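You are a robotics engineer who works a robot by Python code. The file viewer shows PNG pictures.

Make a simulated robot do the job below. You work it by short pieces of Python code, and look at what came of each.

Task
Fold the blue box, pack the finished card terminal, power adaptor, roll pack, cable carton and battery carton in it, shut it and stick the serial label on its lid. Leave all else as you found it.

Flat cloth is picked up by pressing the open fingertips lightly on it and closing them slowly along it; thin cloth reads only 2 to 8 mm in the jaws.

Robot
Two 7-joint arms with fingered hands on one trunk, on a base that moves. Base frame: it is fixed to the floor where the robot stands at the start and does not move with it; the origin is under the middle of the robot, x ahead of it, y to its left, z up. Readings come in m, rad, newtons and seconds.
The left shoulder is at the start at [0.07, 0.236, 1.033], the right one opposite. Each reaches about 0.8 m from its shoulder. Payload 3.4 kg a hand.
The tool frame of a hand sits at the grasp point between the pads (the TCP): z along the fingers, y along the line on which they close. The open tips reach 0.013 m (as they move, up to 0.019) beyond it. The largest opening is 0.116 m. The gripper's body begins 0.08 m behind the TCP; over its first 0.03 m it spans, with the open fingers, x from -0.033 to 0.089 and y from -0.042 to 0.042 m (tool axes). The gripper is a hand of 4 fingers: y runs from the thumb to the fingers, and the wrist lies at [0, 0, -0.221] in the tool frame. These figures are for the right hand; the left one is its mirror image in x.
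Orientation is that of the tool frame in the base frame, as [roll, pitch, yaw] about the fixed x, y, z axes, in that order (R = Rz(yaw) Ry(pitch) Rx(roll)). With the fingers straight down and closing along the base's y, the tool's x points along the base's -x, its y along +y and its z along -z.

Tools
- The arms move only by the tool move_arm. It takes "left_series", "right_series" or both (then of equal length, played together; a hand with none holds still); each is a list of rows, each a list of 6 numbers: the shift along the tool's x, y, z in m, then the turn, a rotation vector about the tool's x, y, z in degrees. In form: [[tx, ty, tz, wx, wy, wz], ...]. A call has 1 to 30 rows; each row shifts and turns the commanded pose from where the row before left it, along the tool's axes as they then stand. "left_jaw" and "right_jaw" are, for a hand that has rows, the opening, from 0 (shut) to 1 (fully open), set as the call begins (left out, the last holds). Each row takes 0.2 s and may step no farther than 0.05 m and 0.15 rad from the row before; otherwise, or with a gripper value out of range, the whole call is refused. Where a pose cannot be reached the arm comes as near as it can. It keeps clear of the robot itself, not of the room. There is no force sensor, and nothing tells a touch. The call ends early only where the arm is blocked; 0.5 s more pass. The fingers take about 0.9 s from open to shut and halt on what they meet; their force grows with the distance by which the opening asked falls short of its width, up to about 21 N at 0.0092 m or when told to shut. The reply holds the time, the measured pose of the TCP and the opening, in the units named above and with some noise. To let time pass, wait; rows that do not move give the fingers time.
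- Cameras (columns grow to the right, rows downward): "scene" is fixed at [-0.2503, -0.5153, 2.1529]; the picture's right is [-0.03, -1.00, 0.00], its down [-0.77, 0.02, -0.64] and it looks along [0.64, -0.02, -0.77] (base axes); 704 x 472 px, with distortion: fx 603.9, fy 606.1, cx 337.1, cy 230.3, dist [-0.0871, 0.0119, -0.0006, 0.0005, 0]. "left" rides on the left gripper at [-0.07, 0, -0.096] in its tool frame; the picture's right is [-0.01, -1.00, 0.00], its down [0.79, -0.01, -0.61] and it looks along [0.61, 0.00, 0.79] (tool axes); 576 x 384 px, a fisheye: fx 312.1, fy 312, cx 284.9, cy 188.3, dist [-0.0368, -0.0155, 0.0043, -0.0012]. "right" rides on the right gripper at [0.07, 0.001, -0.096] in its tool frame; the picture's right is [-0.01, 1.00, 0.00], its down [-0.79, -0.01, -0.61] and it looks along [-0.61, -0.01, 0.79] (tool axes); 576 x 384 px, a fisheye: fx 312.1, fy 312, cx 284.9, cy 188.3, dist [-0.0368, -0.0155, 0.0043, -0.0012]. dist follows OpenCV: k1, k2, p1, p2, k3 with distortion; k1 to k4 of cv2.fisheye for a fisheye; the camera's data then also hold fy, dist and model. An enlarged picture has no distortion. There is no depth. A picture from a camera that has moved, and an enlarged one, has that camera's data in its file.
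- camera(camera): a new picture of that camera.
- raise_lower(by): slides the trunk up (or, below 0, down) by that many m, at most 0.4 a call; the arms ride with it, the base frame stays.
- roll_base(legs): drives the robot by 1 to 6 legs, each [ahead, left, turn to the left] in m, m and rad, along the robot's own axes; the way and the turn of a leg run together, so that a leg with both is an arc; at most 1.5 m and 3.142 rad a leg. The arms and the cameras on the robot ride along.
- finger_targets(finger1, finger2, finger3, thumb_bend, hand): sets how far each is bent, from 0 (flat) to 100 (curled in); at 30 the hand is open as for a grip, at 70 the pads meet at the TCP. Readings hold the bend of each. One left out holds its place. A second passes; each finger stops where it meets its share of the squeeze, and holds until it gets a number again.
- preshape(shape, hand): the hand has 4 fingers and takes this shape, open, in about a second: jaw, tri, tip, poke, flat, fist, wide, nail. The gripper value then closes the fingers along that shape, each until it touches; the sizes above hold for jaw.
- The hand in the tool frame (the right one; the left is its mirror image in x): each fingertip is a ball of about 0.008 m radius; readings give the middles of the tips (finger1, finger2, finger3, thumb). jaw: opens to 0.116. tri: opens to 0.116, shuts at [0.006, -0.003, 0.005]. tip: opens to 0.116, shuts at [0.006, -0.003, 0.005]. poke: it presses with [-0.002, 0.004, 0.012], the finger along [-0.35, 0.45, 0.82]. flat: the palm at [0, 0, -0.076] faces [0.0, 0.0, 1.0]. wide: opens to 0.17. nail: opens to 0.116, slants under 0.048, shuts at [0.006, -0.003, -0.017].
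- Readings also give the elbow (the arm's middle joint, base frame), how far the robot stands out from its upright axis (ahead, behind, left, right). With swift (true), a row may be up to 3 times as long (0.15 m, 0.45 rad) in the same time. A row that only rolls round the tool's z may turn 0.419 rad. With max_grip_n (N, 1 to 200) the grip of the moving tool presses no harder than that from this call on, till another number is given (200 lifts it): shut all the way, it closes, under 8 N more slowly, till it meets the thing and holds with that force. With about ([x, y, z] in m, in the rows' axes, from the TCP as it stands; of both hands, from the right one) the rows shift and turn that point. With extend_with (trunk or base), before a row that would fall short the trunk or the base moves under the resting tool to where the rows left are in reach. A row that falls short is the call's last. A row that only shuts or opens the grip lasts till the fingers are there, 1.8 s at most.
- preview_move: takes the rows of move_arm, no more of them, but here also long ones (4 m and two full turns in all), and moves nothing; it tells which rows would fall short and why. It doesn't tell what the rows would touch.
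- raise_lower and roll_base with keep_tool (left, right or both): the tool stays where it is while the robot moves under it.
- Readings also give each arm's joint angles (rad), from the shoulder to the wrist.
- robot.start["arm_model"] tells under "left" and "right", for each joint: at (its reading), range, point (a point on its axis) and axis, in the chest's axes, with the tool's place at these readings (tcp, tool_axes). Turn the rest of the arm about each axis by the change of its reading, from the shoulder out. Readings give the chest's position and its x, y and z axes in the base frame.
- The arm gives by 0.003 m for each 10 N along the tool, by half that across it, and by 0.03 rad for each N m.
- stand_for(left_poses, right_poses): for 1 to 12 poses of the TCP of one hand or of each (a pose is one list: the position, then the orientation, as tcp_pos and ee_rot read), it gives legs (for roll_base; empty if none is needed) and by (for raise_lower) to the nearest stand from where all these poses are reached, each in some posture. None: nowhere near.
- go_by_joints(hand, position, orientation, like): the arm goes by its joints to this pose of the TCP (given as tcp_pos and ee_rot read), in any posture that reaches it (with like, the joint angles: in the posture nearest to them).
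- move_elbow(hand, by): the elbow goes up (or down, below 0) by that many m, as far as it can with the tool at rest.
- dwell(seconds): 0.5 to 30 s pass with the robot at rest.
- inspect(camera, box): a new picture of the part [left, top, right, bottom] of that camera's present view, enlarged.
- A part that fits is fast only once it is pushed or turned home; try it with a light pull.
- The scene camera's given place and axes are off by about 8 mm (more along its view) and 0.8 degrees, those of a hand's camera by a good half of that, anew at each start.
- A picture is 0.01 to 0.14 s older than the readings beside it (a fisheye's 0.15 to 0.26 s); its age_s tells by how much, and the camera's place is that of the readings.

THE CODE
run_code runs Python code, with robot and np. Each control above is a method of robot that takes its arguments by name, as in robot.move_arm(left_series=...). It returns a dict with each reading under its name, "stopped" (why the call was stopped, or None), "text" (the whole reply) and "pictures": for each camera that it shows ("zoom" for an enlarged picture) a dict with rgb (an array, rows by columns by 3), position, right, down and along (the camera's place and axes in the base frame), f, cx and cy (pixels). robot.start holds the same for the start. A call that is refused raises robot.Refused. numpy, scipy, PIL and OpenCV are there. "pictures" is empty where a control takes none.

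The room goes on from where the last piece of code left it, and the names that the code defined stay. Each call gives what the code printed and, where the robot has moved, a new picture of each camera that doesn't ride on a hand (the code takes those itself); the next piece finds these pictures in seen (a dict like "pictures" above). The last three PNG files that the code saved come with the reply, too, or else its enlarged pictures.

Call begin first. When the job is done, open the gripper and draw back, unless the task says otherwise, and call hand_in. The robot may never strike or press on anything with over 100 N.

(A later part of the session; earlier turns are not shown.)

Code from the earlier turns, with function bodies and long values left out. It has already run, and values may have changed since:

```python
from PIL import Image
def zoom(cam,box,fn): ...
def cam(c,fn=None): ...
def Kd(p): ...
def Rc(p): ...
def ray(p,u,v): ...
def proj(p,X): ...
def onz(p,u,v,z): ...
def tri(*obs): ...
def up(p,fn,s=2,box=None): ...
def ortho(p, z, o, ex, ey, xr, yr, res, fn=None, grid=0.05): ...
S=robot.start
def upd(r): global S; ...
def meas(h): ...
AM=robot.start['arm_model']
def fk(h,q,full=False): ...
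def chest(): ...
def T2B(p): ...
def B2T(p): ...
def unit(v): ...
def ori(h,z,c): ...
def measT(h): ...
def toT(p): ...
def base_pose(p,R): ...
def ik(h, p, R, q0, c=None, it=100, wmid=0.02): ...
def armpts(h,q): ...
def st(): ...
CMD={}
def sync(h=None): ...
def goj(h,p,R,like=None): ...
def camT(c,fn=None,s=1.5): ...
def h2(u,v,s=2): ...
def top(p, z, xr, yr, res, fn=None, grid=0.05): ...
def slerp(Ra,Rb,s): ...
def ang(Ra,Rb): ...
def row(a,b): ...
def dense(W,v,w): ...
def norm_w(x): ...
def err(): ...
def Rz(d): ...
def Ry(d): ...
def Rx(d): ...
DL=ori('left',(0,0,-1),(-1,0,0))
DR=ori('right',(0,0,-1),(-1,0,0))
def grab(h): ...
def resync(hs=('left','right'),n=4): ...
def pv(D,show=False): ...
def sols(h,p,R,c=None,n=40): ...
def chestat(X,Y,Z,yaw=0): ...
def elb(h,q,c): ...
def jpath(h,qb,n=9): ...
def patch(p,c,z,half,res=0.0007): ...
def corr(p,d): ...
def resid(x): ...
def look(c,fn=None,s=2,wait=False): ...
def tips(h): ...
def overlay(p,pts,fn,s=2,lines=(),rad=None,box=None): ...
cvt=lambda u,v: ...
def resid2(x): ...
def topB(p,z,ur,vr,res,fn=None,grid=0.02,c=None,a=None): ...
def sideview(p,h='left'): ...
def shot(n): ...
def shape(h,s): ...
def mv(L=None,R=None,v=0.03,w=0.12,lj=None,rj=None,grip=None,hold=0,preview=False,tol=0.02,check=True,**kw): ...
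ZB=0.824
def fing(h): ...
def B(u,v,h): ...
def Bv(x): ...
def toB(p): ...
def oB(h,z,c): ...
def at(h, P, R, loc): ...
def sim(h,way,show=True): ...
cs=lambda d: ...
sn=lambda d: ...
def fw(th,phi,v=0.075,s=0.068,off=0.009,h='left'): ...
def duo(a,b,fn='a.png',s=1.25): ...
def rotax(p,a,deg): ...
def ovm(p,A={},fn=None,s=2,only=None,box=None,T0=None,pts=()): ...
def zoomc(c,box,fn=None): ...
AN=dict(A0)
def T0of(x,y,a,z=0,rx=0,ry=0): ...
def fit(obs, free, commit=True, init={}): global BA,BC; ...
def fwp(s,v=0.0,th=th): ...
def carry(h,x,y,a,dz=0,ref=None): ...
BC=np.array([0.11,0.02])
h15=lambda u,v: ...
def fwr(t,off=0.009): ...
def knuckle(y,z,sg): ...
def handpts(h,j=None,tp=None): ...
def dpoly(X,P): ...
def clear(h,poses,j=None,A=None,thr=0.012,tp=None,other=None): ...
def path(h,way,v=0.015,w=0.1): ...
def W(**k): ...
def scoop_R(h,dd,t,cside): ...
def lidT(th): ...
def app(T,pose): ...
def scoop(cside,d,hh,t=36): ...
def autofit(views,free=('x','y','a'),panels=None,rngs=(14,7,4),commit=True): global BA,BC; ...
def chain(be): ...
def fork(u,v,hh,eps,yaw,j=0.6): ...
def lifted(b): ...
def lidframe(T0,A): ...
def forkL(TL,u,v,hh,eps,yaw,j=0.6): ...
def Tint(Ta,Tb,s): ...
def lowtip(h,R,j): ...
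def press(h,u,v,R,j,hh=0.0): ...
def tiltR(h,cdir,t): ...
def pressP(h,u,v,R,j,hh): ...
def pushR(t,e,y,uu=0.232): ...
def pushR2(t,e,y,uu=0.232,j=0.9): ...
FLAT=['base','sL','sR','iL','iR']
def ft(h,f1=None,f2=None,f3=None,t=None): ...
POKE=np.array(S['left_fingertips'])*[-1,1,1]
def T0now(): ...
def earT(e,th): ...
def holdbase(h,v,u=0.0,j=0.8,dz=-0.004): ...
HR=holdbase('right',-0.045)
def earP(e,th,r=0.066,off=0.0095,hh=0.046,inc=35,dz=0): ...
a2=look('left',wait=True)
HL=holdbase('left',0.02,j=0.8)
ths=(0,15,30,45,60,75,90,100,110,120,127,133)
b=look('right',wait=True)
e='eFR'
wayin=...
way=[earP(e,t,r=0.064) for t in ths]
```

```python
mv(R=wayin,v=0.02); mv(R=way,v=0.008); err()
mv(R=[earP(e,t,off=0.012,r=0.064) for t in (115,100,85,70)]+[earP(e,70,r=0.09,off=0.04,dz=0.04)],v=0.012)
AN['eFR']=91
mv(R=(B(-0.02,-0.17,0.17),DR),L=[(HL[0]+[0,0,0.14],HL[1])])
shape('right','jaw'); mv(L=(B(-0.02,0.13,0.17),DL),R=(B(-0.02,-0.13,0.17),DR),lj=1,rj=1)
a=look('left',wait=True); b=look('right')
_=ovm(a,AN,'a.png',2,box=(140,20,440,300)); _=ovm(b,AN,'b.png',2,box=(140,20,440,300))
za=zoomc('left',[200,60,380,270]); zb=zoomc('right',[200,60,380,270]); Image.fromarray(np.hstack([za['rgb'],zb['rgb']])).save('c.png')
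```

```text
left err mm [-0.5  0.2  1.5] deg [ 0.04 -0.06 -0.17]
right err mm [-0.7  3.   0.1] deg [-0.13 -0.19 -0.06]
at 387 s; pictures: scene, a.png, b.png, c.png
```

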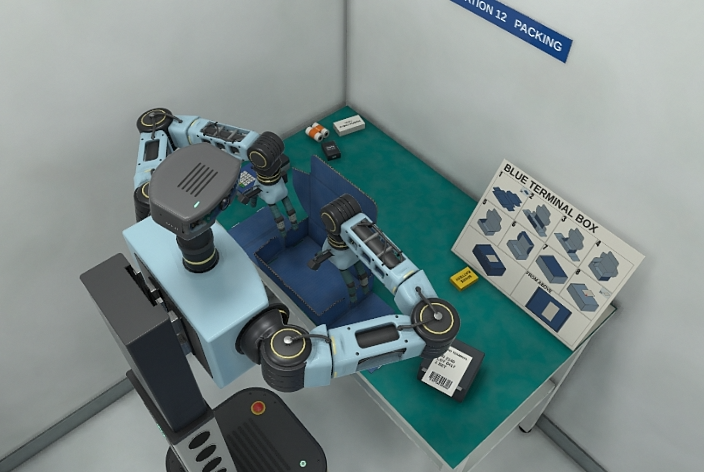

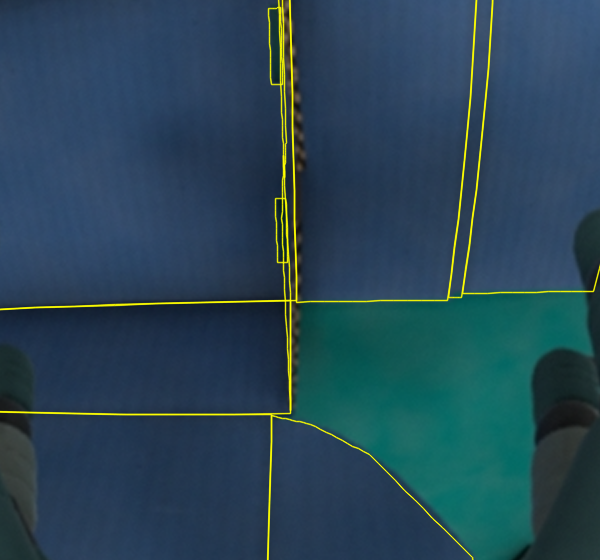

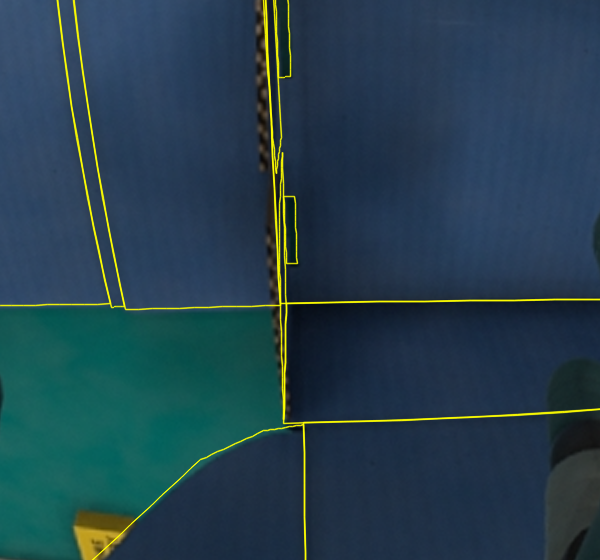

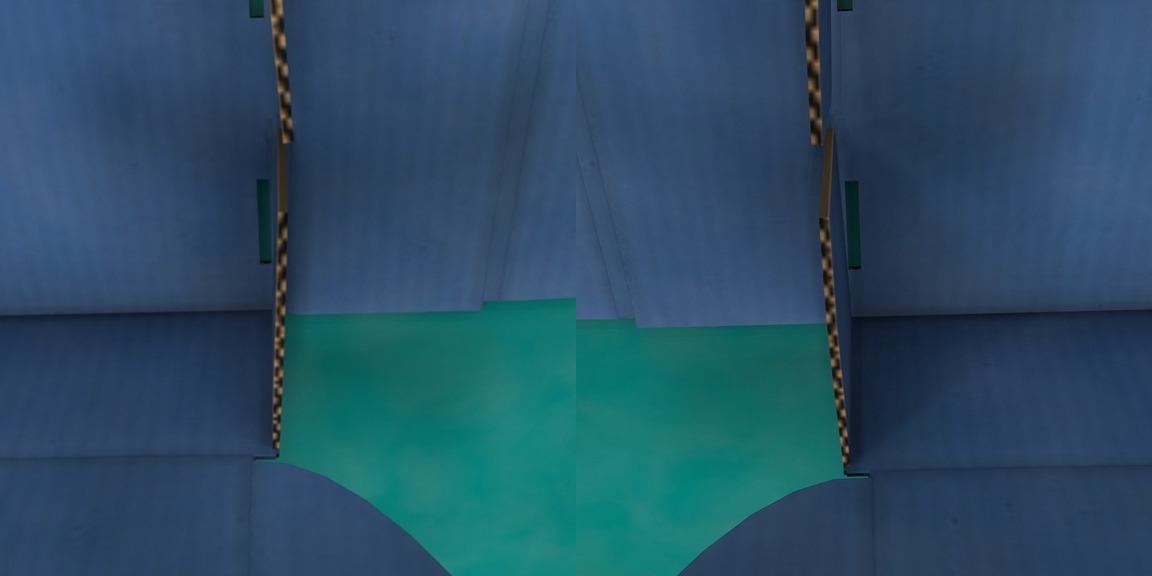

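```python
autofit([a,b],panels=FLAT)
AN.update(eFL=87,eBL=88,eFR=87,eBR=88)
mv(R=((0.05,-0.26,1.03),DR))
Rh=oB('left',(0,0,-1),(-1,0,0))
way=[(B(-0.04,0.0,0.15),Rh),(B(-0.04,0,0.02),Rh),(B(-0.055,0,0.019),Rh)]
clear('left',path('left',way),j=1.0,thr=0.015)
mv(L=way,v=0.02)
end=(np.array([0.077-0.0575,BC[1],ZB+0.019]),DL)
mv(L=end,v=0.004,w=0.01); mv(L=[(end[0]+[0.012,0,0.002],DL),(end[0]+[0.02,0,0.16],DL),((0.04,0.15,1.0),DL)],R=((0.04,-0.12,1.0),DR),v=0.02)
BC=np.array([0.077,BC[1]]); BA=0
a=look('left',wait=True); b=look('right'); autofit([a,b],panels=FLAT)
i1=ovm(a,AN,None,1.5); i2=ovm(b,AN,None,1.5); Image.fromarray(np.vstack([i1,i2])).save('a.png')
z=zoomc('scene',[220,130,440,380]); _=ovm(z,AN,'b.png',1.5)
```

```text
autofit {'x': 0.1062, 'y': 0.0246, 'a': 1.7972} n 51 med 0.29
left near: {'table': (0.0085, 'tip0', 19), 'base': (0.0058, 'tip0', 19), 'F': (0.0047, 'tip0', 19)}
autofit {'x': 0.083, 'y': 0.0242, 'a': 0.0264} n 49 med 0.29
at 400 s; pictures: scene, a.png, b.png
```

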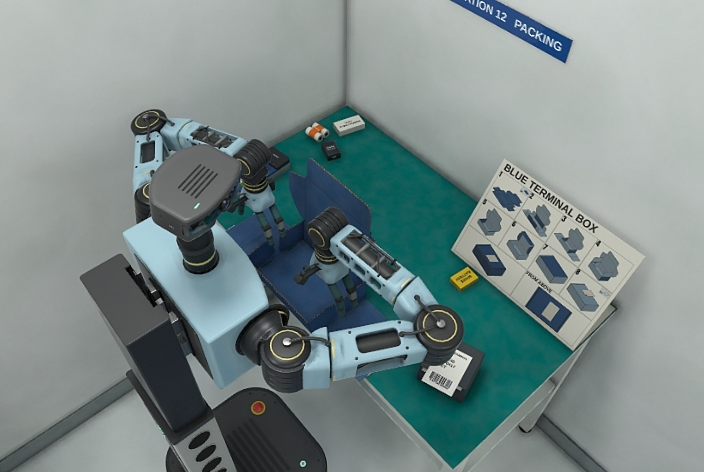

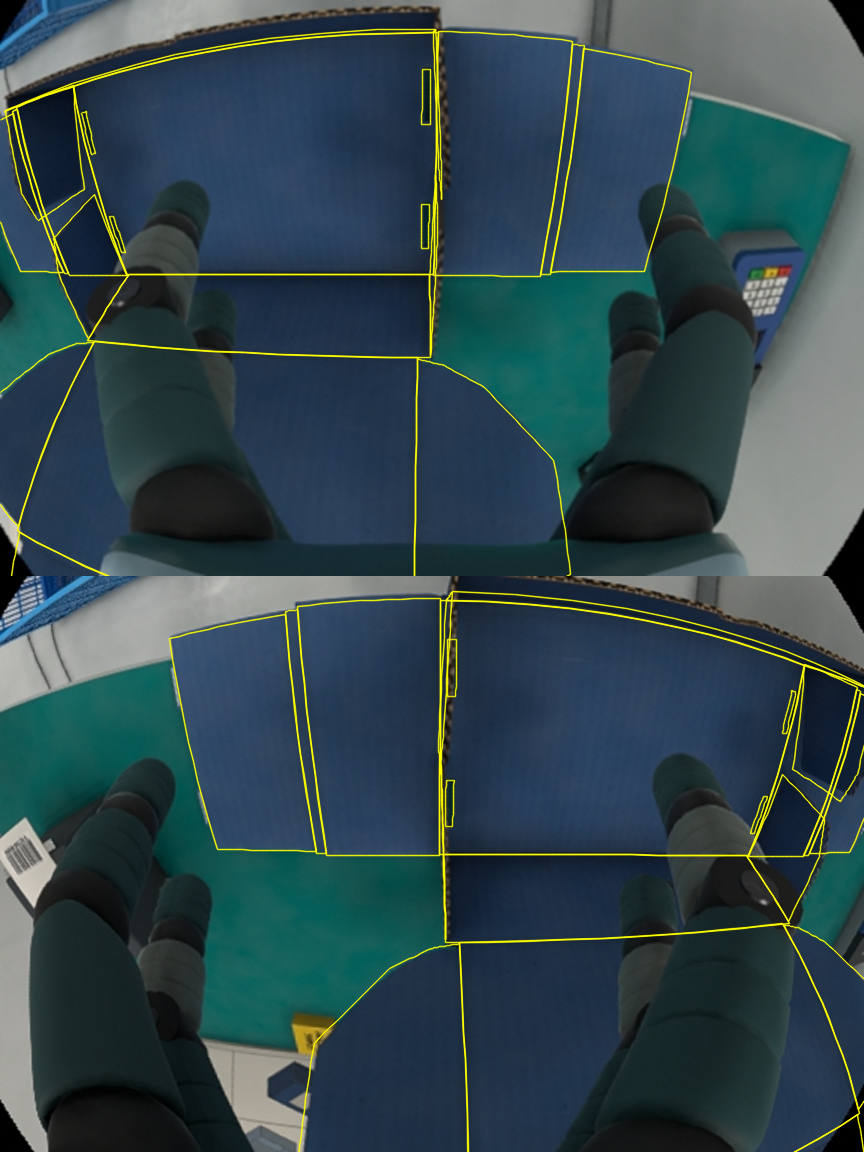

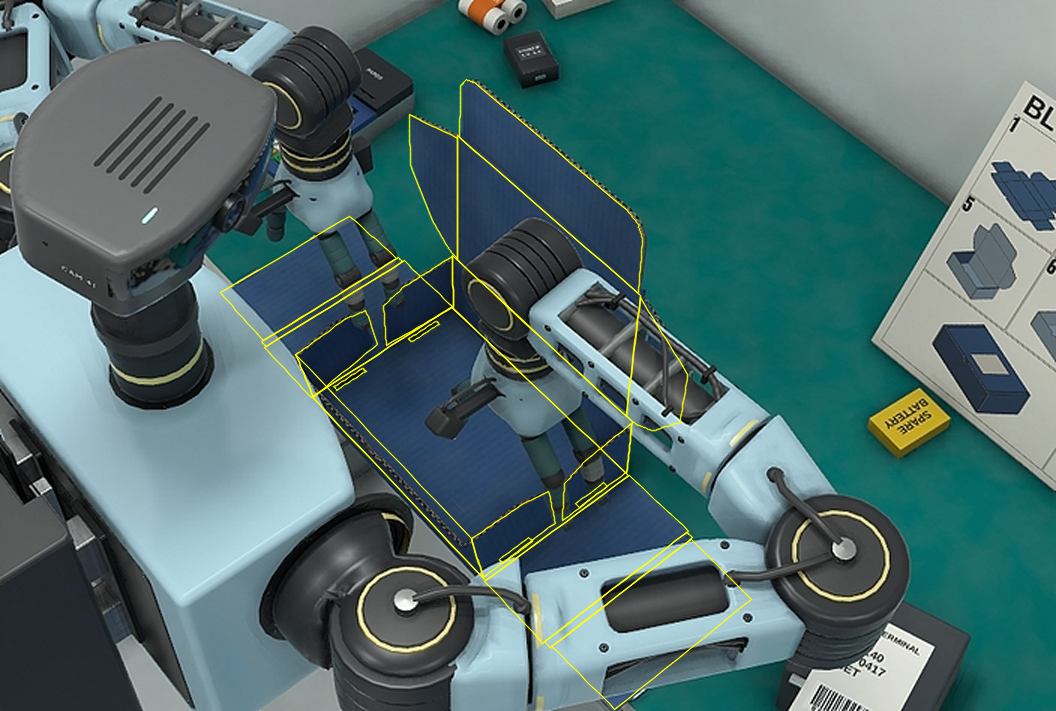

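```python
fit([(a,h15(300,13),'F',(1,2)),(a,h15(437,10),'F',2),(a,h15(8,99),'F',1),(b,h15(760,625-576),'F',(1,2))],['F'])
z=zoomc('scene',[300,170,400,280]); _=ovm(z,AN,'b.png',1.25)
za=zoomc('left',[230,0,350,170]); zb=zoomc('right',[240,0,360,170]); Image.fromarray(np.hstack([za['rgb'],zb['rgb']])).save('c.png')
```

```text
{'F': 76.2188} res [-1.6 -0.9 -0.6 -2.8 -1.2  0.3]
at 400 s; pictures: b.png, c.png
```

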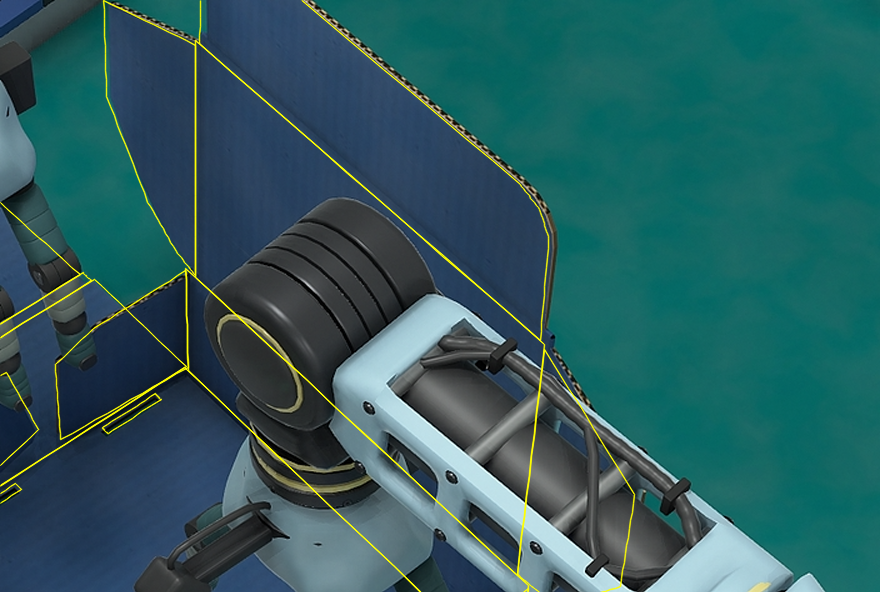

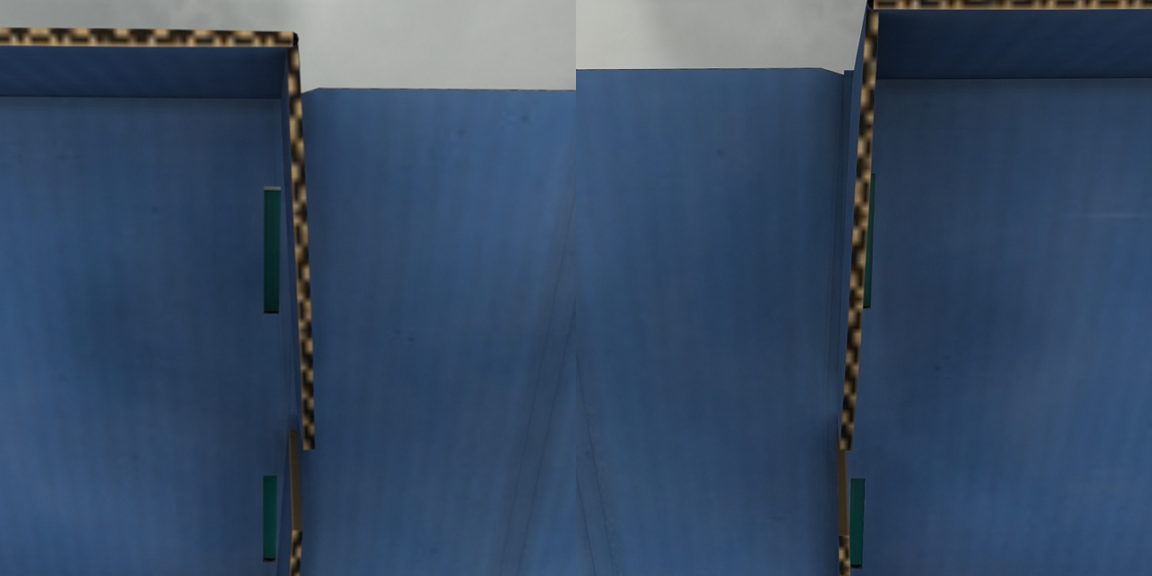

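```python
mv(L=((0.06,0.12,1.0),DL),R=((0.06,-0.2,1.0),DR))
r=upd(robot.roll_base(legs=[[-0.085,0,0]])); sync(); st()
Tflat=T0now()
LHo=oB('left',(0,0,-1),(0,1,0)); HL=pressP('left',0.003,0.05,LHo,0.3,-0.0045); clear('left',[HL],j=0.3,thr=0.025)
def fwr(t,off=0.009,v=-0.05): return fw(t,42,v=v,s=0.066,h='right',off=off)
wayF=[(fwr(70,0.03)[0]+[0,-0.02,0.07],fwr(70)[1]),fwr(74,0.025),fwr(80),fwr(93)]
sim('right',wayF); mv(R=wayF,preview=True); clear('right',path('right',wayF[:2]),j=0.5)
def sideT(s,th): return Tflat@rotax((0,s*.133,0),(s,0,0),th)
def sideFork(s,th,uu=-0.071,off=0.0105,R_=0.102,inc=30,j=0.5,lag=0.6):
    h='left' if s>0 else 'right'
    R=sideT(s,th*lag)[:3,:3]@ori(h,(cs(inc),0,-sn(inc)),(0,s,0))
    P=(sideT(s,th)@np.array([uu,s*(0.133+R_),-off,1]))[:3]
    y=0.008+0.058*j; loc=min([(-0.019,y,0.005),(-0.019,-y,0.005)],key=lambda l:(ori(h,(cs(inc),0,-sn(inc)),(0,s,0))@np.array(l))[2])
    return at(h,P,R,loc)
ths=(0,10,20,35,50,65,80,90,98)
wayS=[sideFork(-1,0,uu=-0.11,off=-0.05),sideFork(-1,0,uu=-0.11,off=0.016),sideFork(-1,0,off=0.016)]+[sideFork(-1,t) for t in ths]
sim('right',wayF[:2]+wayS[:3]); sim('right',wayF[:2]+wayS); mv(R=wayF[:2]+wayS,preview=True)
clear('right',wayS[3:],j=0.5,A=[W(sR=min(t,90)) for t in ths],other=(*HL,0.3),thr=0.02)
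```

```text
left p [-0.0283  0.1201  1.    ] z [-0.     0.003 -1.   ] c [-1.    -0.001 -0.   ] gap 0.115 jaw q [ 1.36  1.04 -1.25  2.41  1.6  -1.74 -0.2 ] elb [-0.12  0.4   1.17]
right p [-0.0249 -0.2013  0.9998] z [-0.003  0.004 -1.   ] c [-1.    -0.006  0.003] gap 0.1153 jaw q [ 1.48  0.95 -1.38  2.37  1.62 -1.69 -0.16] elb [-0.1  -0.49  1.19]
chest [-0.3497 -0.0521  1.1962] t 403.4
left near: {'table': (-0.002, 'tip0', 0), 'base': (-0.0047, 'tip0', 0), 'Bk': (0.0231, 'knu2', 0), 'eFL': (0.021, 'cam', 0), 'eBL': (0.0249, 'cam', 0)}
right q [ 1.65 -0.2  -2.2   2.15  0.73 -1.68  0.99] err 0.0299 elb [-0.02 -0.21  1.2 ] wrist [-0.19 -0.03  1.03] maxY -0.026
right hand would fall short: row 3, 4, 5, 6, 7, 8 (row 3: joint 4 at its end (1 is at the shoulder); short by 0.019 m and 0.087 rad; the last pose is in reach with the trunk moved by 0.05 m; with extend_with the robot looks for a place from which the rows are in reach)
right fingertips at the last pose, as now bent (base frame): [[0.613, -0.368, 0.861], [0.629, -0.388, 0.889], [0.526, -0.471, 0.89], [0.51, -0.45, 0.862]]
right near: {}
right q [ 0.47  1.06 -1.59  2.35 -0.62 -1.34 -1.4 ] err 0.0677 elb [-0.21 -0.51  1.06] wrist [-0.17 -0.23  0.95] maxY -0.026
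right q [ 0.24  0.07 -1.35  1.98 -1.16 -1.97 -2.96] err 0.0677 elb [-0.21 -0.28  0.93] wrist [-0.17  0.01  1.02] maxY 0.009
right hand would fall short: row 2, 3, 4, 5, 6, 7, 8, 9, 10, 11, 12, 13, 14, 15, 16, 17, 18, 19, 20 (row 2: joint 4 at its end (1 is at the shoulder); short by 0.019 m and 0.087 rad; another posture of the arm reaches the last pose; with extend_with the robot looks for a place from which the rows are in reach)
right fingertips at the last pose, as now bent (base frame): [[0.487, -0.509, 0.945], [0.503, -0.497, 0.913], [0.62, -0.487, 0.972], [0.605, -0.498, 1.005]]
right near: {'table': (-0.0021, 'tip0', 0), 'sR': (0.0136, 'tip1', 8), 'tR': (0.0062, 'tip1', 8), 'iR': (-0.0054, 'tip1', 8), 'F': (0.0177, 'link1', 8), 'eFR': (0.0112, 'tip1', 8)}
at 403 s; pictures: scene
```

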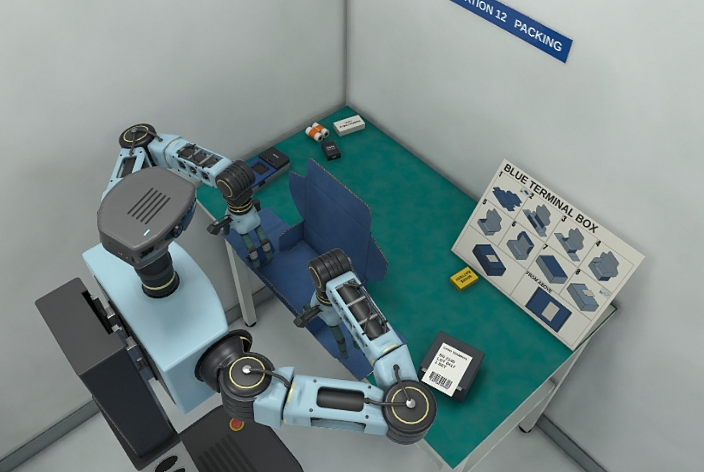

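```python
r=upd(robot.raise_lower(by=0.07)); sync()
def sideFork(s,th,uu=-0.071,off=0.0105,R_=0.105,inc=30,j=0.6,lag=0.6,yaw=0):
    h='left' if s>0 else 'right'
    R0=ori(h,(cs(inc)*cs(yaw),-s*cs(inc)*sn(yaw),-sn(inc)),(sn(yaw),s*cs(yaw),0))
    R=sideT(s,th*lag)[:3,:3]@R0
    P=(sideT(s,th)@np.array([uu,s*(0.133+R_),-off,1]))[:3]
    y=0.008+0.058*j; loc=min([(-0.019,y,0.005),(-0.019,-y,0.005)],key=lambda l:(R0@np.array(l))[2])
    return at(h,P,R,loc)
def sideway(s,**k):
    return [sideFork(s,0,uu=-0.105,off=-0.05,**k),sideFork(s,0,uu=-0.105,off=0.015,**k),sideFork(s,0,uu=-0.077,off=0.015,**k)]+[sideFork(s,t,uu=-0.077+0.012*min(1,max(0,t-8)/20),**k) for t in ths]
ths=(0,10,20,35,50,65,80,90,96)
mv(R=wayF,preview=True)
for k in(dict(lag=0.55,yaw=0),dict(lag=0.55,yaw=0,inc=38),dict(lag=0.55,yaw=-10,inc=35)):
    wayS=sideway(-1,**k); print(k); sim('right',wayS[:3]); sim('right',wayS); mv(R=wayS,preview=True)
    clear('right',wayS[3:],j=0.6,A=[W(sR=min(t,90),tR=5) for t in ths],other=(*HL,0.3),thr=0.02)
```

```text
right hand would fall short: row 3, 4, 5, 6, 7 (row 3: joint 4 at its end (1 is at the shoulder); short by 0.022 m and 0.087 rad; another posture of the arm reaches the last pose; with extend_with the robot looks for a place from which the rows are in reach)
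right fingertips at the last pose, as now bent (base frame): [[0.614, -0.37, 0.861], [0.629, -0.39, 0.89], [0.526, -0.472, 0.89], [0.51, -0.452, 0.862]]
{'lag': 0.55, 'yaw': 0}
right q [ 0.5   0.97 -1.72  2.13 -0.7  -1.29 -1.24] err 0.0419 elb [-0.2  -0.5   1.11] wrist [-0.17 -0.23  0.96] maxY -0.167
right q [ 0.33  0.16 -1.43  1.88 -0.96 -1.95 -2.64] err 0.0419 elb [-0.19 -0.3   1.01] wrist [-0.16 -0.    1.03] maxY -0.0
right hand would fall short: row 5, 6, 7, 8, 9, 10, 11, 12, 13, 14, 15, 16 (row 5: joint 4 at its end (1 is at the shoulder); short by 0.009 m and 0.105 rad; another posture of the arm reaches the last pose; with extend_with the robot looks for a place from which the rows are in reach)
right fingertips at the last pose, as now bent (base frame): [[0.492, -0.518, 0.947], [0.51, -0.504, 0.917], [0.622, -0.498, 0.986], [0.604, -0.512, 1.016]]
right near: {'table': (0.0039, 'tip0', 0), 'sR': (0.0163, 'tip1', 8), 'tR': (0.0089, 'tip1', 8), 'iR': (-0.0097, 'link1', 8), 'eFR': (0.0131, 'tip1', 8)}
{'lag': 0.55, 'yaw': 0, 'inc': 38}
right q [ 0.56  1.   -1.69  2.18 -0.47 -1.24 -1.34] err 0.0358 elb [-0.2  -0.5   1.12] wrist [-0.15 -0.23  0.98] maxY -0.174
right q [ 0.27  0.06 -1.31  1.81 -0.97 -1.98 -2.71] err 0.0358 elb [-0.2  -0.28  1.  ] wrist [-0.13  0.02  1.05] maxY 0.018
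right hand would fall short: row 6, 7, 8, 9, 10, 11, 12, 13, 14, 15 (row 6: joint 4 at its end (1 is at the shoulder); short by 0.003 m and 0.035 rad; another posture of the arm reaches the last pose; with extend_with the robot looks for a place from which the rows are in reach)
right fingertips at the last pose, as now bent (base frame): [[0.491, -0.515, 0.949], [0.509, -0.501, 0.918], [0.625, -0.512, 0.981], [0.607, -0.526, 1.012]]
right near: {'table': (0.0039, 'tip0', 0), 'sR': (0.0162, 'link1', 0), 'tR': (0.0089, 'tip1', 8), 'iR': (-0.0087, 'link1', 8), 'eFR': (0.0131, 'tip1', 8)}
{'lag': 0.55, 'yaw': -10, 'inc': 35}
right q [ 0.78  0.85 -1.96  2.14 -0.41 -1.53 -1.11] err 0.018 elb [-0.15 -0.47  1.11] wrist [-0.16 -0.2   0.97] maxY -0.162
right q [ 0.18  0.02 -1.29  1.71 -1.2  -1.93 -2.61] err 0.018 elb [-0.23 -0.26  1.  ] wrist [-0.14  0.03  1.02] maxY 0.029
right hand would fall short: row 7, 8 (row 7: joint 4 at its end (1 is at the shoulder); short by 0.006 m and 0.052 rad; another posture of the arm reaches the last pose; with extend_with the robot looks for a place from which the rows are in reach)
right fingertips at the last pose, as now bent (base frame): [[0.489, -0.51, 0.945], [0.511, -0.501, 0.916], [0.619, -0.511, 0.991], [0.597, -0.519, 1.022]]
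right near: {'table': (0.0039, 'tip1', 0), 'sR': (0.0134, 'link1', 2), 'tR': (0.0066, 'link1', 2), 'iR': (-0.008, 'link1', 8), 'eFR': (0.0131, 'tip1', 8)}
at 405 s; pictures: scene
```

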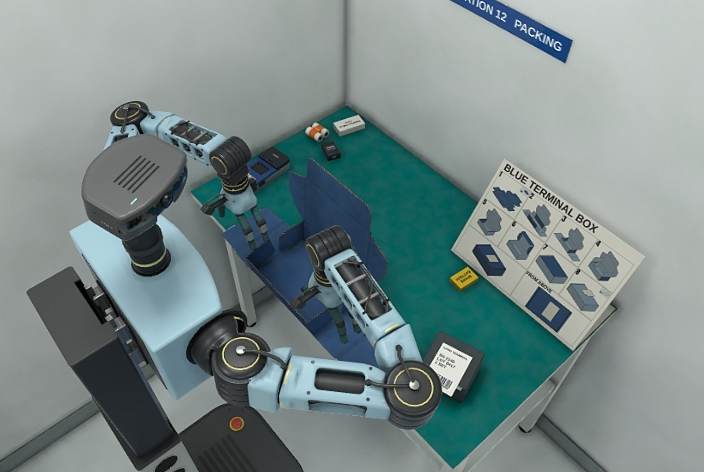

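```python
mv(L=[(B(-0.02,0.05,0.17),LHo)],R=((-0.03,-0.2,0.93),DR),lj=0.3,rj=0.5)
mv(L=[(HL[0]+[0,0,0.12],HL[1]),(HL[0]+[0,0,0.015],HL[1])]); mv(L=HL,v=0.005); err()
wayF=[((-0.04,-0.1,0.93),slerp(DR,fwr(70)[1],0.5)),fwr(74,0.03),fwr(80),fwr(93)]
sim('right',wayF); ok=mv(R=wayF,preview=True); clear('right',path('right',wayF[:2]),j=0.5)
if ok:
    mv(R=wayF[:2],v=0.02); mv(R=wayF[2:],v=0.004); err(); a1=look('left',wait=True); mv(R=[fwr(80),fwr(74,0.03)],v=0.006)
    z=zoomc('scene',[240,220,400,380]); _=ovm(z,W(F=84),'b.png',1.25)
def sideway(s,inc0=30,**k):
    return [sideFork(s,0,uu=-0.108,off=-0.02,inc=inc0,**k),sideFork(s,0,uu=-0.105,off=0.015,inc=inc0,**k),sideFork(s,0,uu=-0.077,off=0.015,inc=inc0,**k)]+[sideFork(s,t,uu=-0.077+0.012*min(1,max(0,t-8)/20),inc=inc0-(inc0-10)*t/90,**k) for t in ths]
wayS=sideway(-1,lag=0.55); sim('right',wayS[:3]); sim('right',wayS); mv(R=wayS,preview=True)
clear('right',wayS[3:],j=0.6,A=[W(sR=min(t,90),tR=5) for t in ths],other=(*HL,0.3),thr=0.02); clear('right',path('right',wayS[:3]),j=0.6)
```

```text
left err mm [ 1.  -1.7  4.4] deg [-0.17 -0.09 -0.12]
right err mm [-3.2 -1.  -0.6] deg [ 0.15 -0.11  0.22]
right q [ 0.92  0.14 -2.    1.97  0.01 -1.8   0.43] err 0.0 elb [-0.07 -0.3   1.09] wrist [-0.19 -0.03  1.03] maxY -0.026
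in reach
right near: {'F': (0.0049, 'tip1', 9), 'eFR': (0.0057, 'tip2', 9)}
left err mm [ 1.3 -1.7  4.2] deg [ 0.    0.03 -0.18]
right err mm [-4.2 -0.6  0.4] deg [-0.14  0.16  0.33]
right q [ 0.69  0.94 -1.93  2.12 -0.65 -1.35 -1.15] err 0.0002 elb [-0.18 -0.49  1.12] wrist [-0.17 -0.23  0.96] maxY -0.038
right q [ 0.29  0.39 -1.56  1.98 -1.19 -1.68 -2.5 ] err 0.0002 elb [-0.21 -0.36  1.01] wrist [-0.2  -0.06  0.99] maxY -0.038
in reach
right near: {'table': (0.0039, 'tip0', 0), 'sR': (0.0142, 'link1', 8), 'tR': (0.0068, 'link1', 8), 'iR': (-0.0075, 'tip1', 8), 'F': (0.0155, 'knu1', 8), 'eFR': (0.0131, 'tip1', 8)}
right near: {'F': (-0.0015, 'tip2', 3), 'eFR': (-0.0015, 'tip2', 3), 'iR': (0.0037, 'link1', 20), 'table': (0.0039, 'tip0', 20), 'tR': (0.012, 'link1', 20)}
at 420 s; pictures: scene, b.png
```

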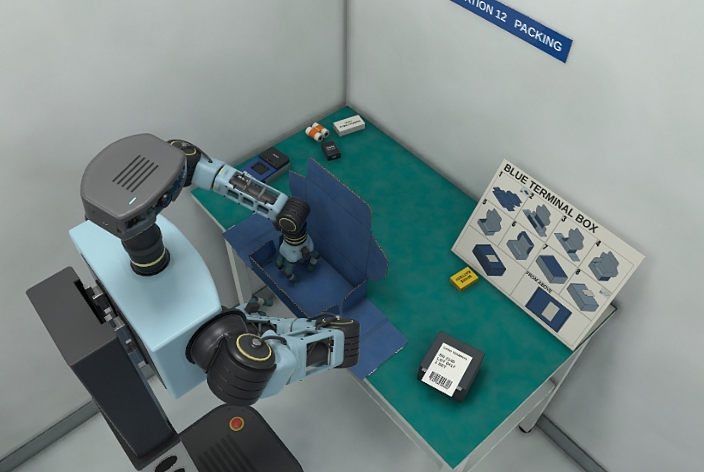

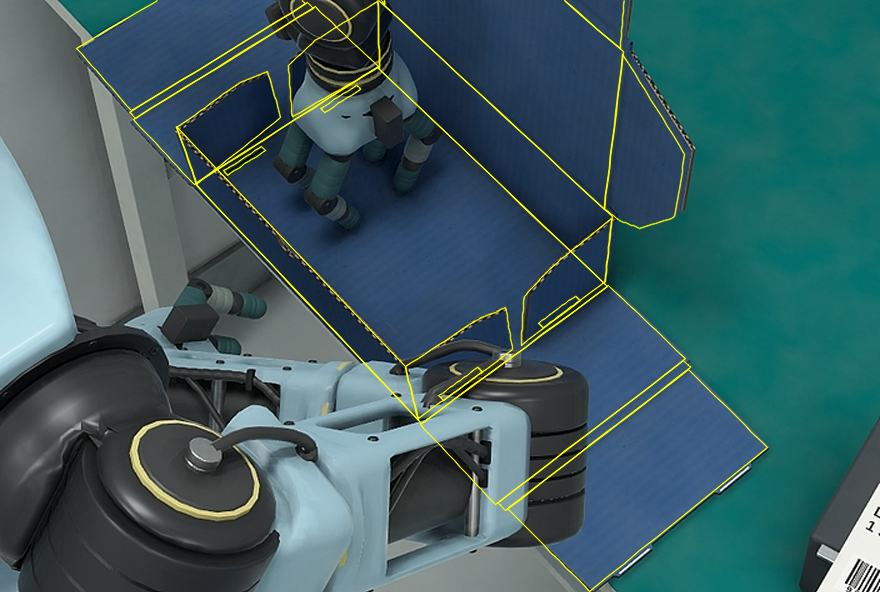

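```python
AN.update(F=83.5,wR=2)
way0=[(CMD['right'][0]+[-0.02,-0.06,0.0],CMD['right'][1])]+wayS[:3]
clear('right',path('right',way0),j=0.6)
mv(R=way0[:3],rj=0.6,v=0.02); b=look('right',wait=True); i0=ovm(b,AN,None,1)
mv(R=wayS[2],v=0.005); mv(R=wayS[3:7],v=0.008); err()
b=look('right',wait=True); i1=ovm(b,W(sR=35),None,1); Image.fromarray(np.hstack([i0,i1])).save('a.png')
```

```text
right near: {'iR': (0.0037, 'link1', 25), 'table': (0.0039, 'tip0', 25), 'tR': (0.012, 'link1', 25)}
left err mm [0.3 0.4 2.9] deg [-0.29 -0.03 -0.07]
right err mm [-1.9 -0.9  0.5] deg [-0.17  0.13 -0.11]
at 431 s; pictures: scene, a.png
```

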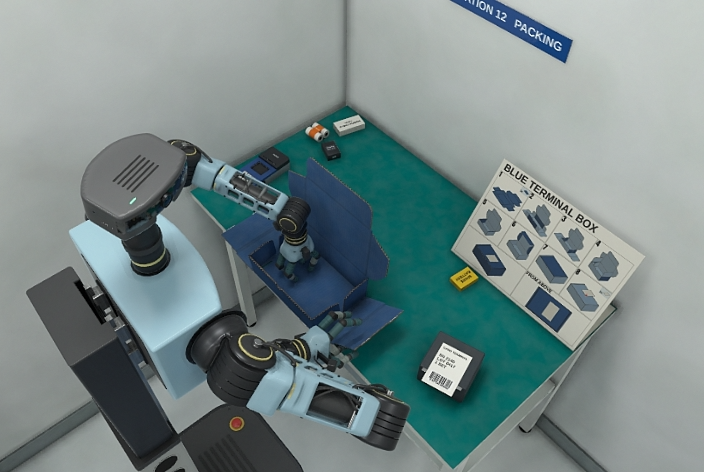

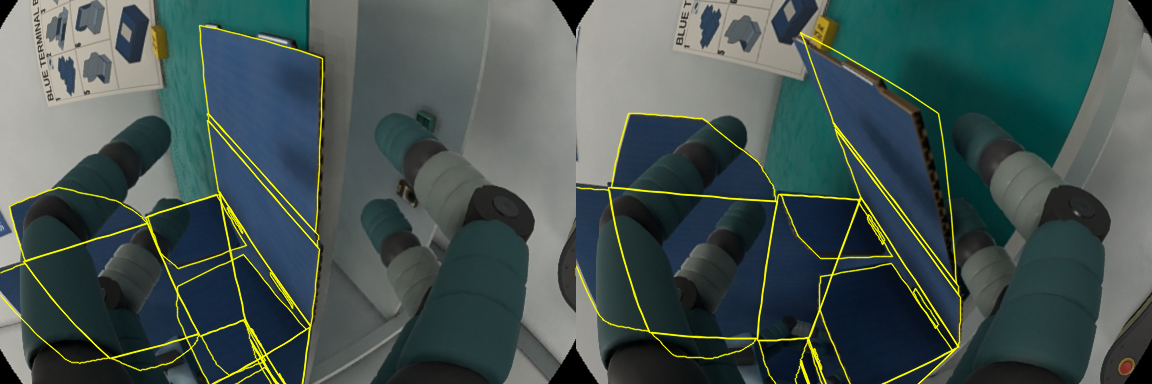

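```python
k=dict(lag=0.55)
sf=lambda t,uu=-0.06,**kk:sideFork(-1,t,uu=uu,inc=30-20*t/90,lag=0.55,**kk)
mv(R=[sf(t) for t in(45,55,65,75,85,91)],v=0.008); err()
z=zoomc('scene',[290,230,420,370]); _=ovm(z,W(sR=88,tR=5,iR=4),'b.png',1.25)
a=look('left',wait=True); b=look('right'); duo(a,b)
```

```text
left err mm [-0.1  0.3  2.6] deg [ 0.    0.09 -0.12]
right err mm [-2.3 -1.5  0.2] deg [-0.03 -0.2  -0.23]
at 435 s; pictures: scene, b.png, a.png
```

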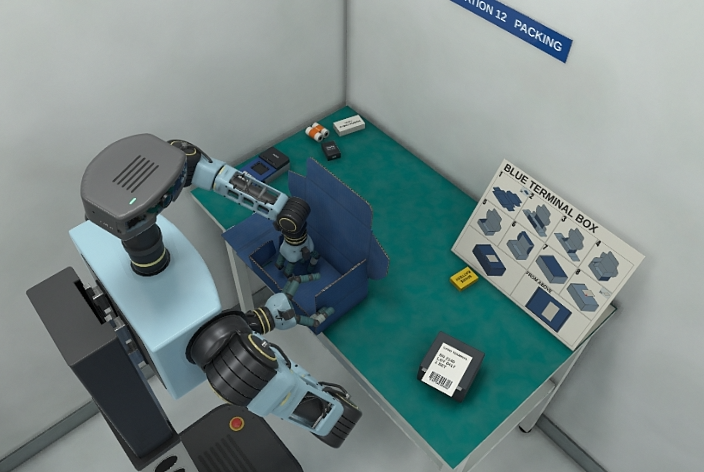

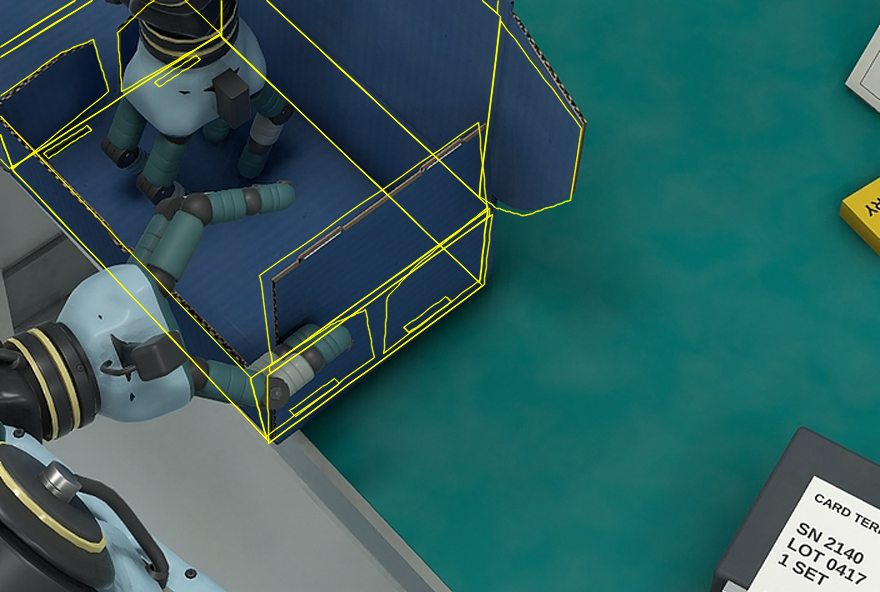

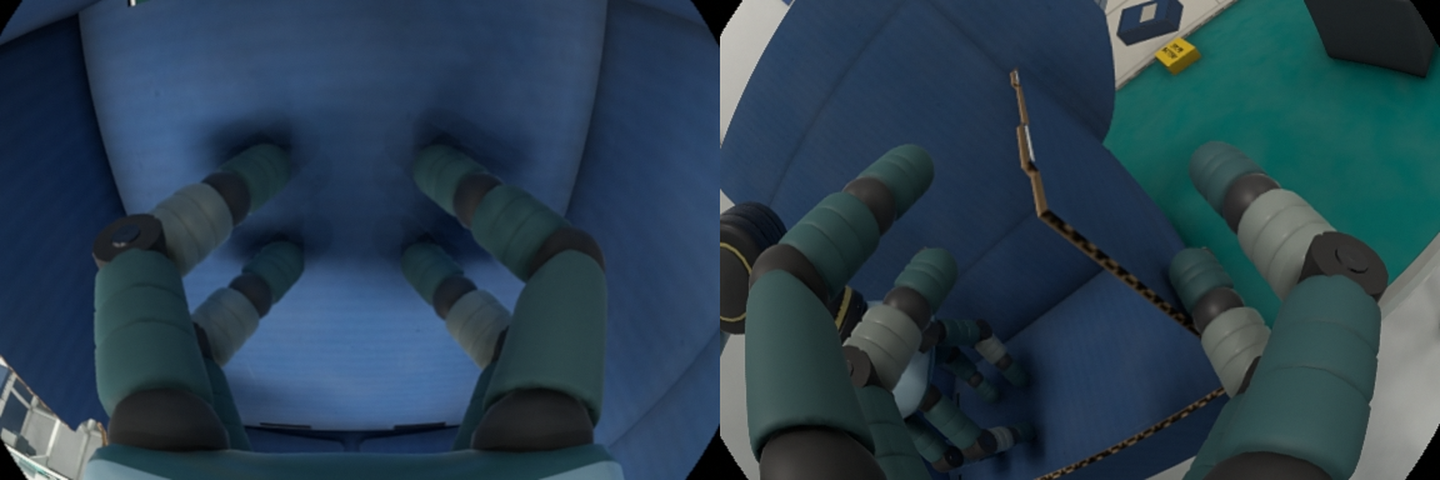

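```python
mv(R=[sf(96)],v=0.004); mv(R=[sf(t) for t in(85,75,65,55,48)],v=0.012); mv(R=sf(48,uu=-0.115),v=0.015)
b=look('right',wait=True); _=ovm(b,W(sR=53,tR=3,iR=2),'a.png',1.5)
def P2(s,w,hh,u=0.0): return B(u,s*(0.133-w),hh-0.001)
def straddle(s,tin,tilt,j,u=0.0):
    # inner fingertips' centre at tin=(w,h); tilt outward in degrees
    h='left' if s>0 else 'right'
    R=oB(h,(0,-s*sn(tilt),-cs(tilt)),(-1,0,0)); return at(h,P2(s,*tin,u),R,(0,0.008+0.058*j,0.005))
def innerpt(phi,r,off=0.0095):
    tot=phi+90; t=min(tot*0.62,92); hw=np.array([0.0075*sn(t),0.08+0.0075*cs(t)])
    return hw+r*np.array([cs(phi),-sn(phi)])+off*np.array([sn(phi),cs(phi)]),t,tot-t
def both(s,phi,r,tout):
    tin,t,i=innerpt(phi,r); d=tin-np.array(tout); L=np.linalg.norm(d)
    return tin,np.degrees(np.arctan2(d[1],d[0])),(L/2-0.008)/0.058,t,i
def outerpt(th,R_,off): return np.array([-R_*cs(th)-off*sn(th),R_*sn(th)-off*cs(th)])
def rollplan(s):
    n='L' if s>0 else 'R'; P=[]
    for th,off,tilt in((53,0.03,55),(56,0.0095,55),(70,0.0095,55),(82,0.0095,55)):
        P.append((straddle(s,outerpt(th,0.142,off),tilt,0.8),0.8,{'s'+n:th}))
    for phi,tilt in((-88,55),(-70,52),(-50,48),(-35,42)):
        tin,t,i=innerpt(phi,0.056); P.append((straddle(s,tin,tilt,0.8),0.8,{'s'+n:90,'t'+n:t,'i'+n:i}))
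    for phi,r,tout in((-20,0.057,(-0.018,0.06)),(-5,0.057,(-0.011,0.06)),(10,0.057,(-0.0095,0.058)),(25,0.056,(-0.0095,0.054)),(40,0.055,(-0.0095,0.048)),(55,0.053,(-0.0095,0.042)),(68,0.051,(-0.0095,0.038)),(80,0.049,(-0.0095,0.036)),(90,0.046,(-0.0095,0.034))):
        tin,tilt,j,t,i=both(s,phi,r,tout); P.append((straddle(s,tin,tilt,j),j,{'s'+n:90,'t'+n:t,'i'+n:i}))
    return P
RP=rollplan(-1)
for p,j,A in RP:
    print(round(j,2),{k:round(v) for k,v in A.items()},end=' '); clear('right',[p],j=j,A=W(**A),other=(*HL,0.3),thr=0.012)
```

```text
0.8 {'sR': 53} right near: {'table': (-0.0003, 'tip2', 0), 'disp': (-0.0132, 'prox2', 0)}
0.8 {'sR': 56} right near: {'disp': (0.0094, 'body', 0), 'iR': (0.0003, 'tip1', 0)}
0.8 {'sR': 70} right near: {'iR': (0.0003, 'tip1', 0)}
0.8 {'sR': 82} right near: {'iR': (0.0003, 'tip1', 0)}
0.8 {'sR': 90, 'tR': 1, 'iR': 1} right near: {'iR': (0.0003, 'tip1', 0)}
0.8 {'sR': 90, 'tR': 12, 'iR': 8} right near: {'iR': (0.0003, 'tip0', 0)}
0.8 {'sR': 90, 'tR': 25, 'iR': 15} right near: {'iR': (0.0003, 'tip1', 0)}
0.8 {'sR': 90, 'tR': 34, 'iR': 21} right near: {'iR': (0.0003, 'tip0', 0)}
0.65 {'sR': 90, 'tR': 43, 'iR': 27} right near: {'eFR': (0.0079, 'tip3', 0), 'eBR': (0.0094, 'tip2', 0), 'sR': (0.0088, 'tip3', 0), 'iR': (0.0003, 'tip0', 0)}
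0.57 {'sR': 90, 'tR': 53, 'iR': 32} right near: {'eFR': (0.0009, 'tip3', 0), 'eBR': (0.0024, 'tip2', 0), 'sR': (0.0018, 'tip2', 0), 'iR': (0.0003, 'tip0', 0)}
0.53 {'sR': 90, 'tR': 62, 'iR': 38} right near: {'eFR': (-0.0005, 'tip3', 0), 'eBR': (0.0009, 'tip2', 0), 'sR': (0.0003, 'tip3', 0), 'tR': (0.0115, 'link3', 0), 'iR': (0.0003, 'tip0', 0)}
0.49 {'sR': 90, 'tR': 71, 'iR': 44} right near: {'eFR': (-0.0005, 'tip3', 0), 'eBR': (0.0009, 'tip2', 0), 'sR': (0.0003, 'tip2', 0), 'iR': (0.0003, 'tip0', 0)}
0.43 {'sR': 90, 'tR': 81, 'iR': 49} right near: {'eFR': (-0.0005, 'tip3', 0), 'eBR': (0.0009, 'tip2', 0), 'sR': (0.0003, 'tip2', 0), 'iR': (0.0003, 'tip0', 0)}
0.34 {'sR': 90, 'tR': 90, 'iR': 55} right near: {'eFR': (-0.0004, 'tip3', 0), 'eBR': (0.0009, 'tip2', 0), 'sR': (0.0003, 'tip3', 0), 'iR': (0.0003, 'tip0', 0)}
0.25 {'sR': 90, 'tR': 92, 'iR': 66} right near: {'eFR': (-0.0004, 'tip3', 0), 'eBR': (0.0009, 'tip2', 0), 'sR': (0.0003, 'tip3', 0), 'iR': (0.0003, 'tip1', 0)}
0.16 {'sR': 90, 'tR': 92, 'iR': 78} right near: {'eFR': (-0.0004, 'tip3', 0), 'eBR': (0.0009, 'tip2', 0), 'sR': (0.0003, 'tip3', 0), 'iR': (0.0003, 'tip1', 0)}
0.09 {'sR': 90, 'tR': 92, 'iR': 88} right near: {'eFR': (-0.0004, 'tip3', 0), 'eBR': (0.0009, 'tip2', 0), 'sR': (0.0003, 'tip3', 0), 'iR': (0.0003, 'tip1', 0)}
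at 441 s; pictures: scene, a.png
```

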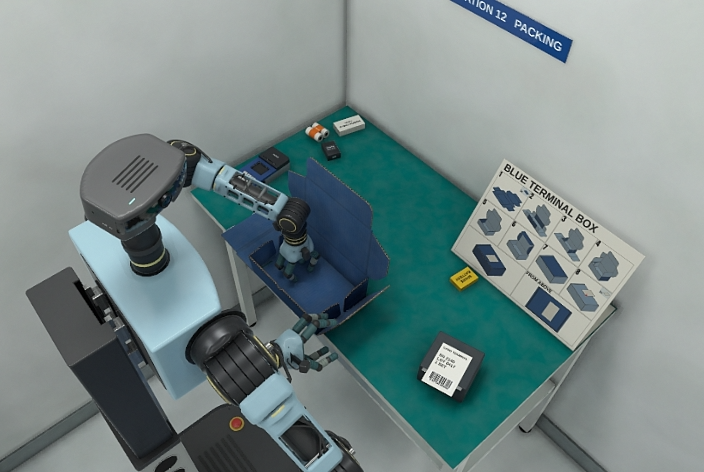

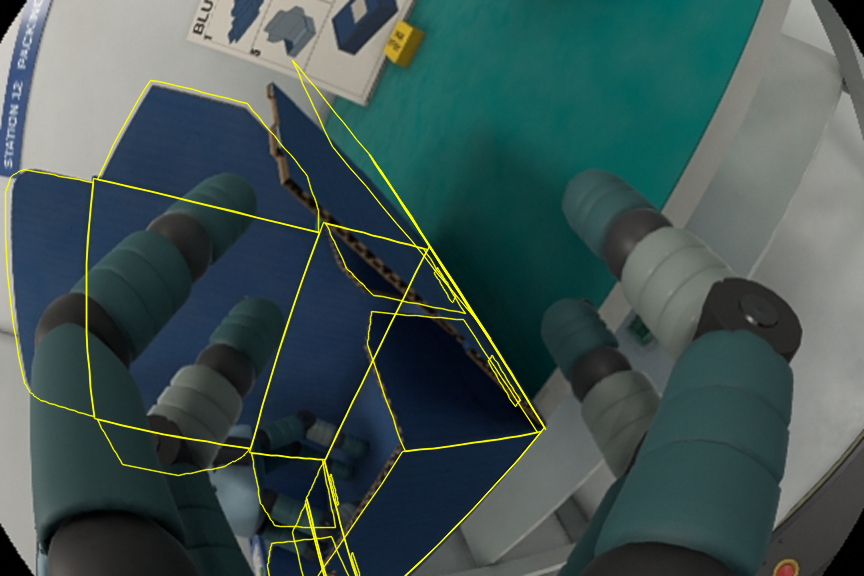

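```python
d=fit([(b,h15(283,183),'iR',1),(b,h15(271,83),'iR',2)],['sR','tR'],commit=False,init=dict(sR=60,tR=5))
AN.update(sR=61,tR=4,iR=1)
p_start=straddle(-1,outerpt(63,0.145,0.024),52,0.8)
wayin=[(CMD['right'][0]+[-0.005,-0.075,0.04],CMD['right'][1]),(p_start[0]+[-0.11,-0.01,0.03],slerp(CMD['right'][1],p_start[1],0.6)),(p_start[0]+[-0.06,-0.005,0.012],p_start[1]),p_start]
clear('right',path('right',wayin),j=0.8,thr=0.015); print(len(path('right',wayin))); sim('right',wayin)
mv(R=wayin+[p for p,j,A in RP[2:]],preview=True)
```

```text
{'sR': 59.4178, 'tR': 2.7507} res [ 0.1  1.6 -0.1 -3.6]
right near: {'iR': (0.0065, 'tip1', 29), 'disp': (0.0102, 'prox2', 37)}
40
right q [ 0.29  0.85 -0.53  1.56  1.79 -1.24 -1.46] err 0.0806 elb [-0.21 -0.48  1.09] wrist [ 0.08 -0.41  1.04] maxY -0.178
right hand would fall short: row 3, 4, 5, 6, 7, 8, 9, 10, 11, 12, 13, 14, 15, 16, 17, 18 (row 3: joint 4 at its end (1 is at the shoulder); short by 0.006 m and 0.244 rad; another posture of the arm reaches the last pose; with extend_with the robot looks for a place from which the rows are in reach)
right fingertips at the last pose, as now bent (base frame): [[0.593, -0.508, 0.856], [0.617, -0.538, 0.857], [0.551, -0.591, 0.857], [0.526, -0.562, 0.857]]
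at 441 s; pictures: scene
```

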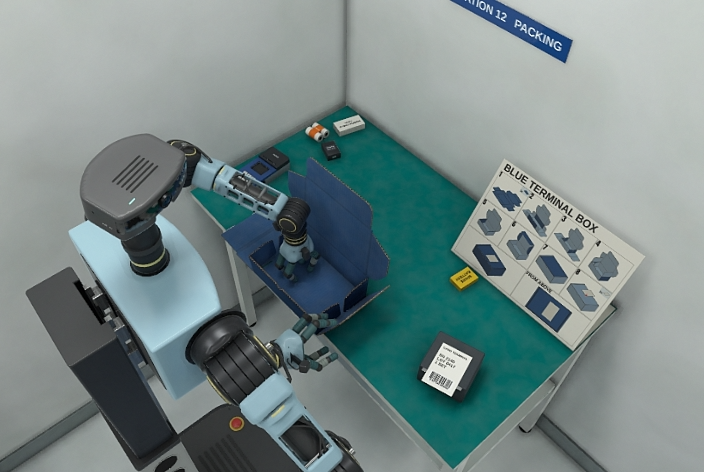

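```python
def wd(q4):
    P,R,pts,_=fk('right',[0,0.5,0,q4,0,0,0],True); return np.linalg.norm(pts[5]-pts[1])
print(wd(2.513),wd(0.3),wd(0.035))
def shoulder(h):
    cc,C=chest(); return B2T(cc+C@np.array(AM[h]['point'][1]))
def wdist(h,poses): 
    d=[np.linalg.norm(p-0.221*R[:,2]-shoulder(h)) for p,R in poses]; return round(min(d),3),round(max(d),3)
Rv=oB('right',(0,0.3,-1),(-1,-0.6,0))
wayin=[((-0.045,-0.25,0.85),CMD['right'][1]),((-0.055,-0.27,0.83),slerp(CMD['right'][1],Rv,0.5)),((-0.055,-0.28,0.87),Rv),(p_start[0]+[-0.12,-0.005,0.012],p_start[1]),(p_start[0]+[-0.06,-0.003,0.01],p_start[1]),p_start]
pp=path('right',wayin); print(wdist('right',pp),len(pp)); clear('right',pp,j=0.8,thr=0.015)
mv(R=wayin,preview=True)
```

```text
0.23472443329049458 0.5791473948916971 0.5779466996201622
(np.float64(0.268), np.float64(0.45)) 47
right near: {'iR': (0.0003, 'tip2', 2), 'disp': (0.011, 'prox2', 44)}
in reach
at 441 s; pictures: scene
```

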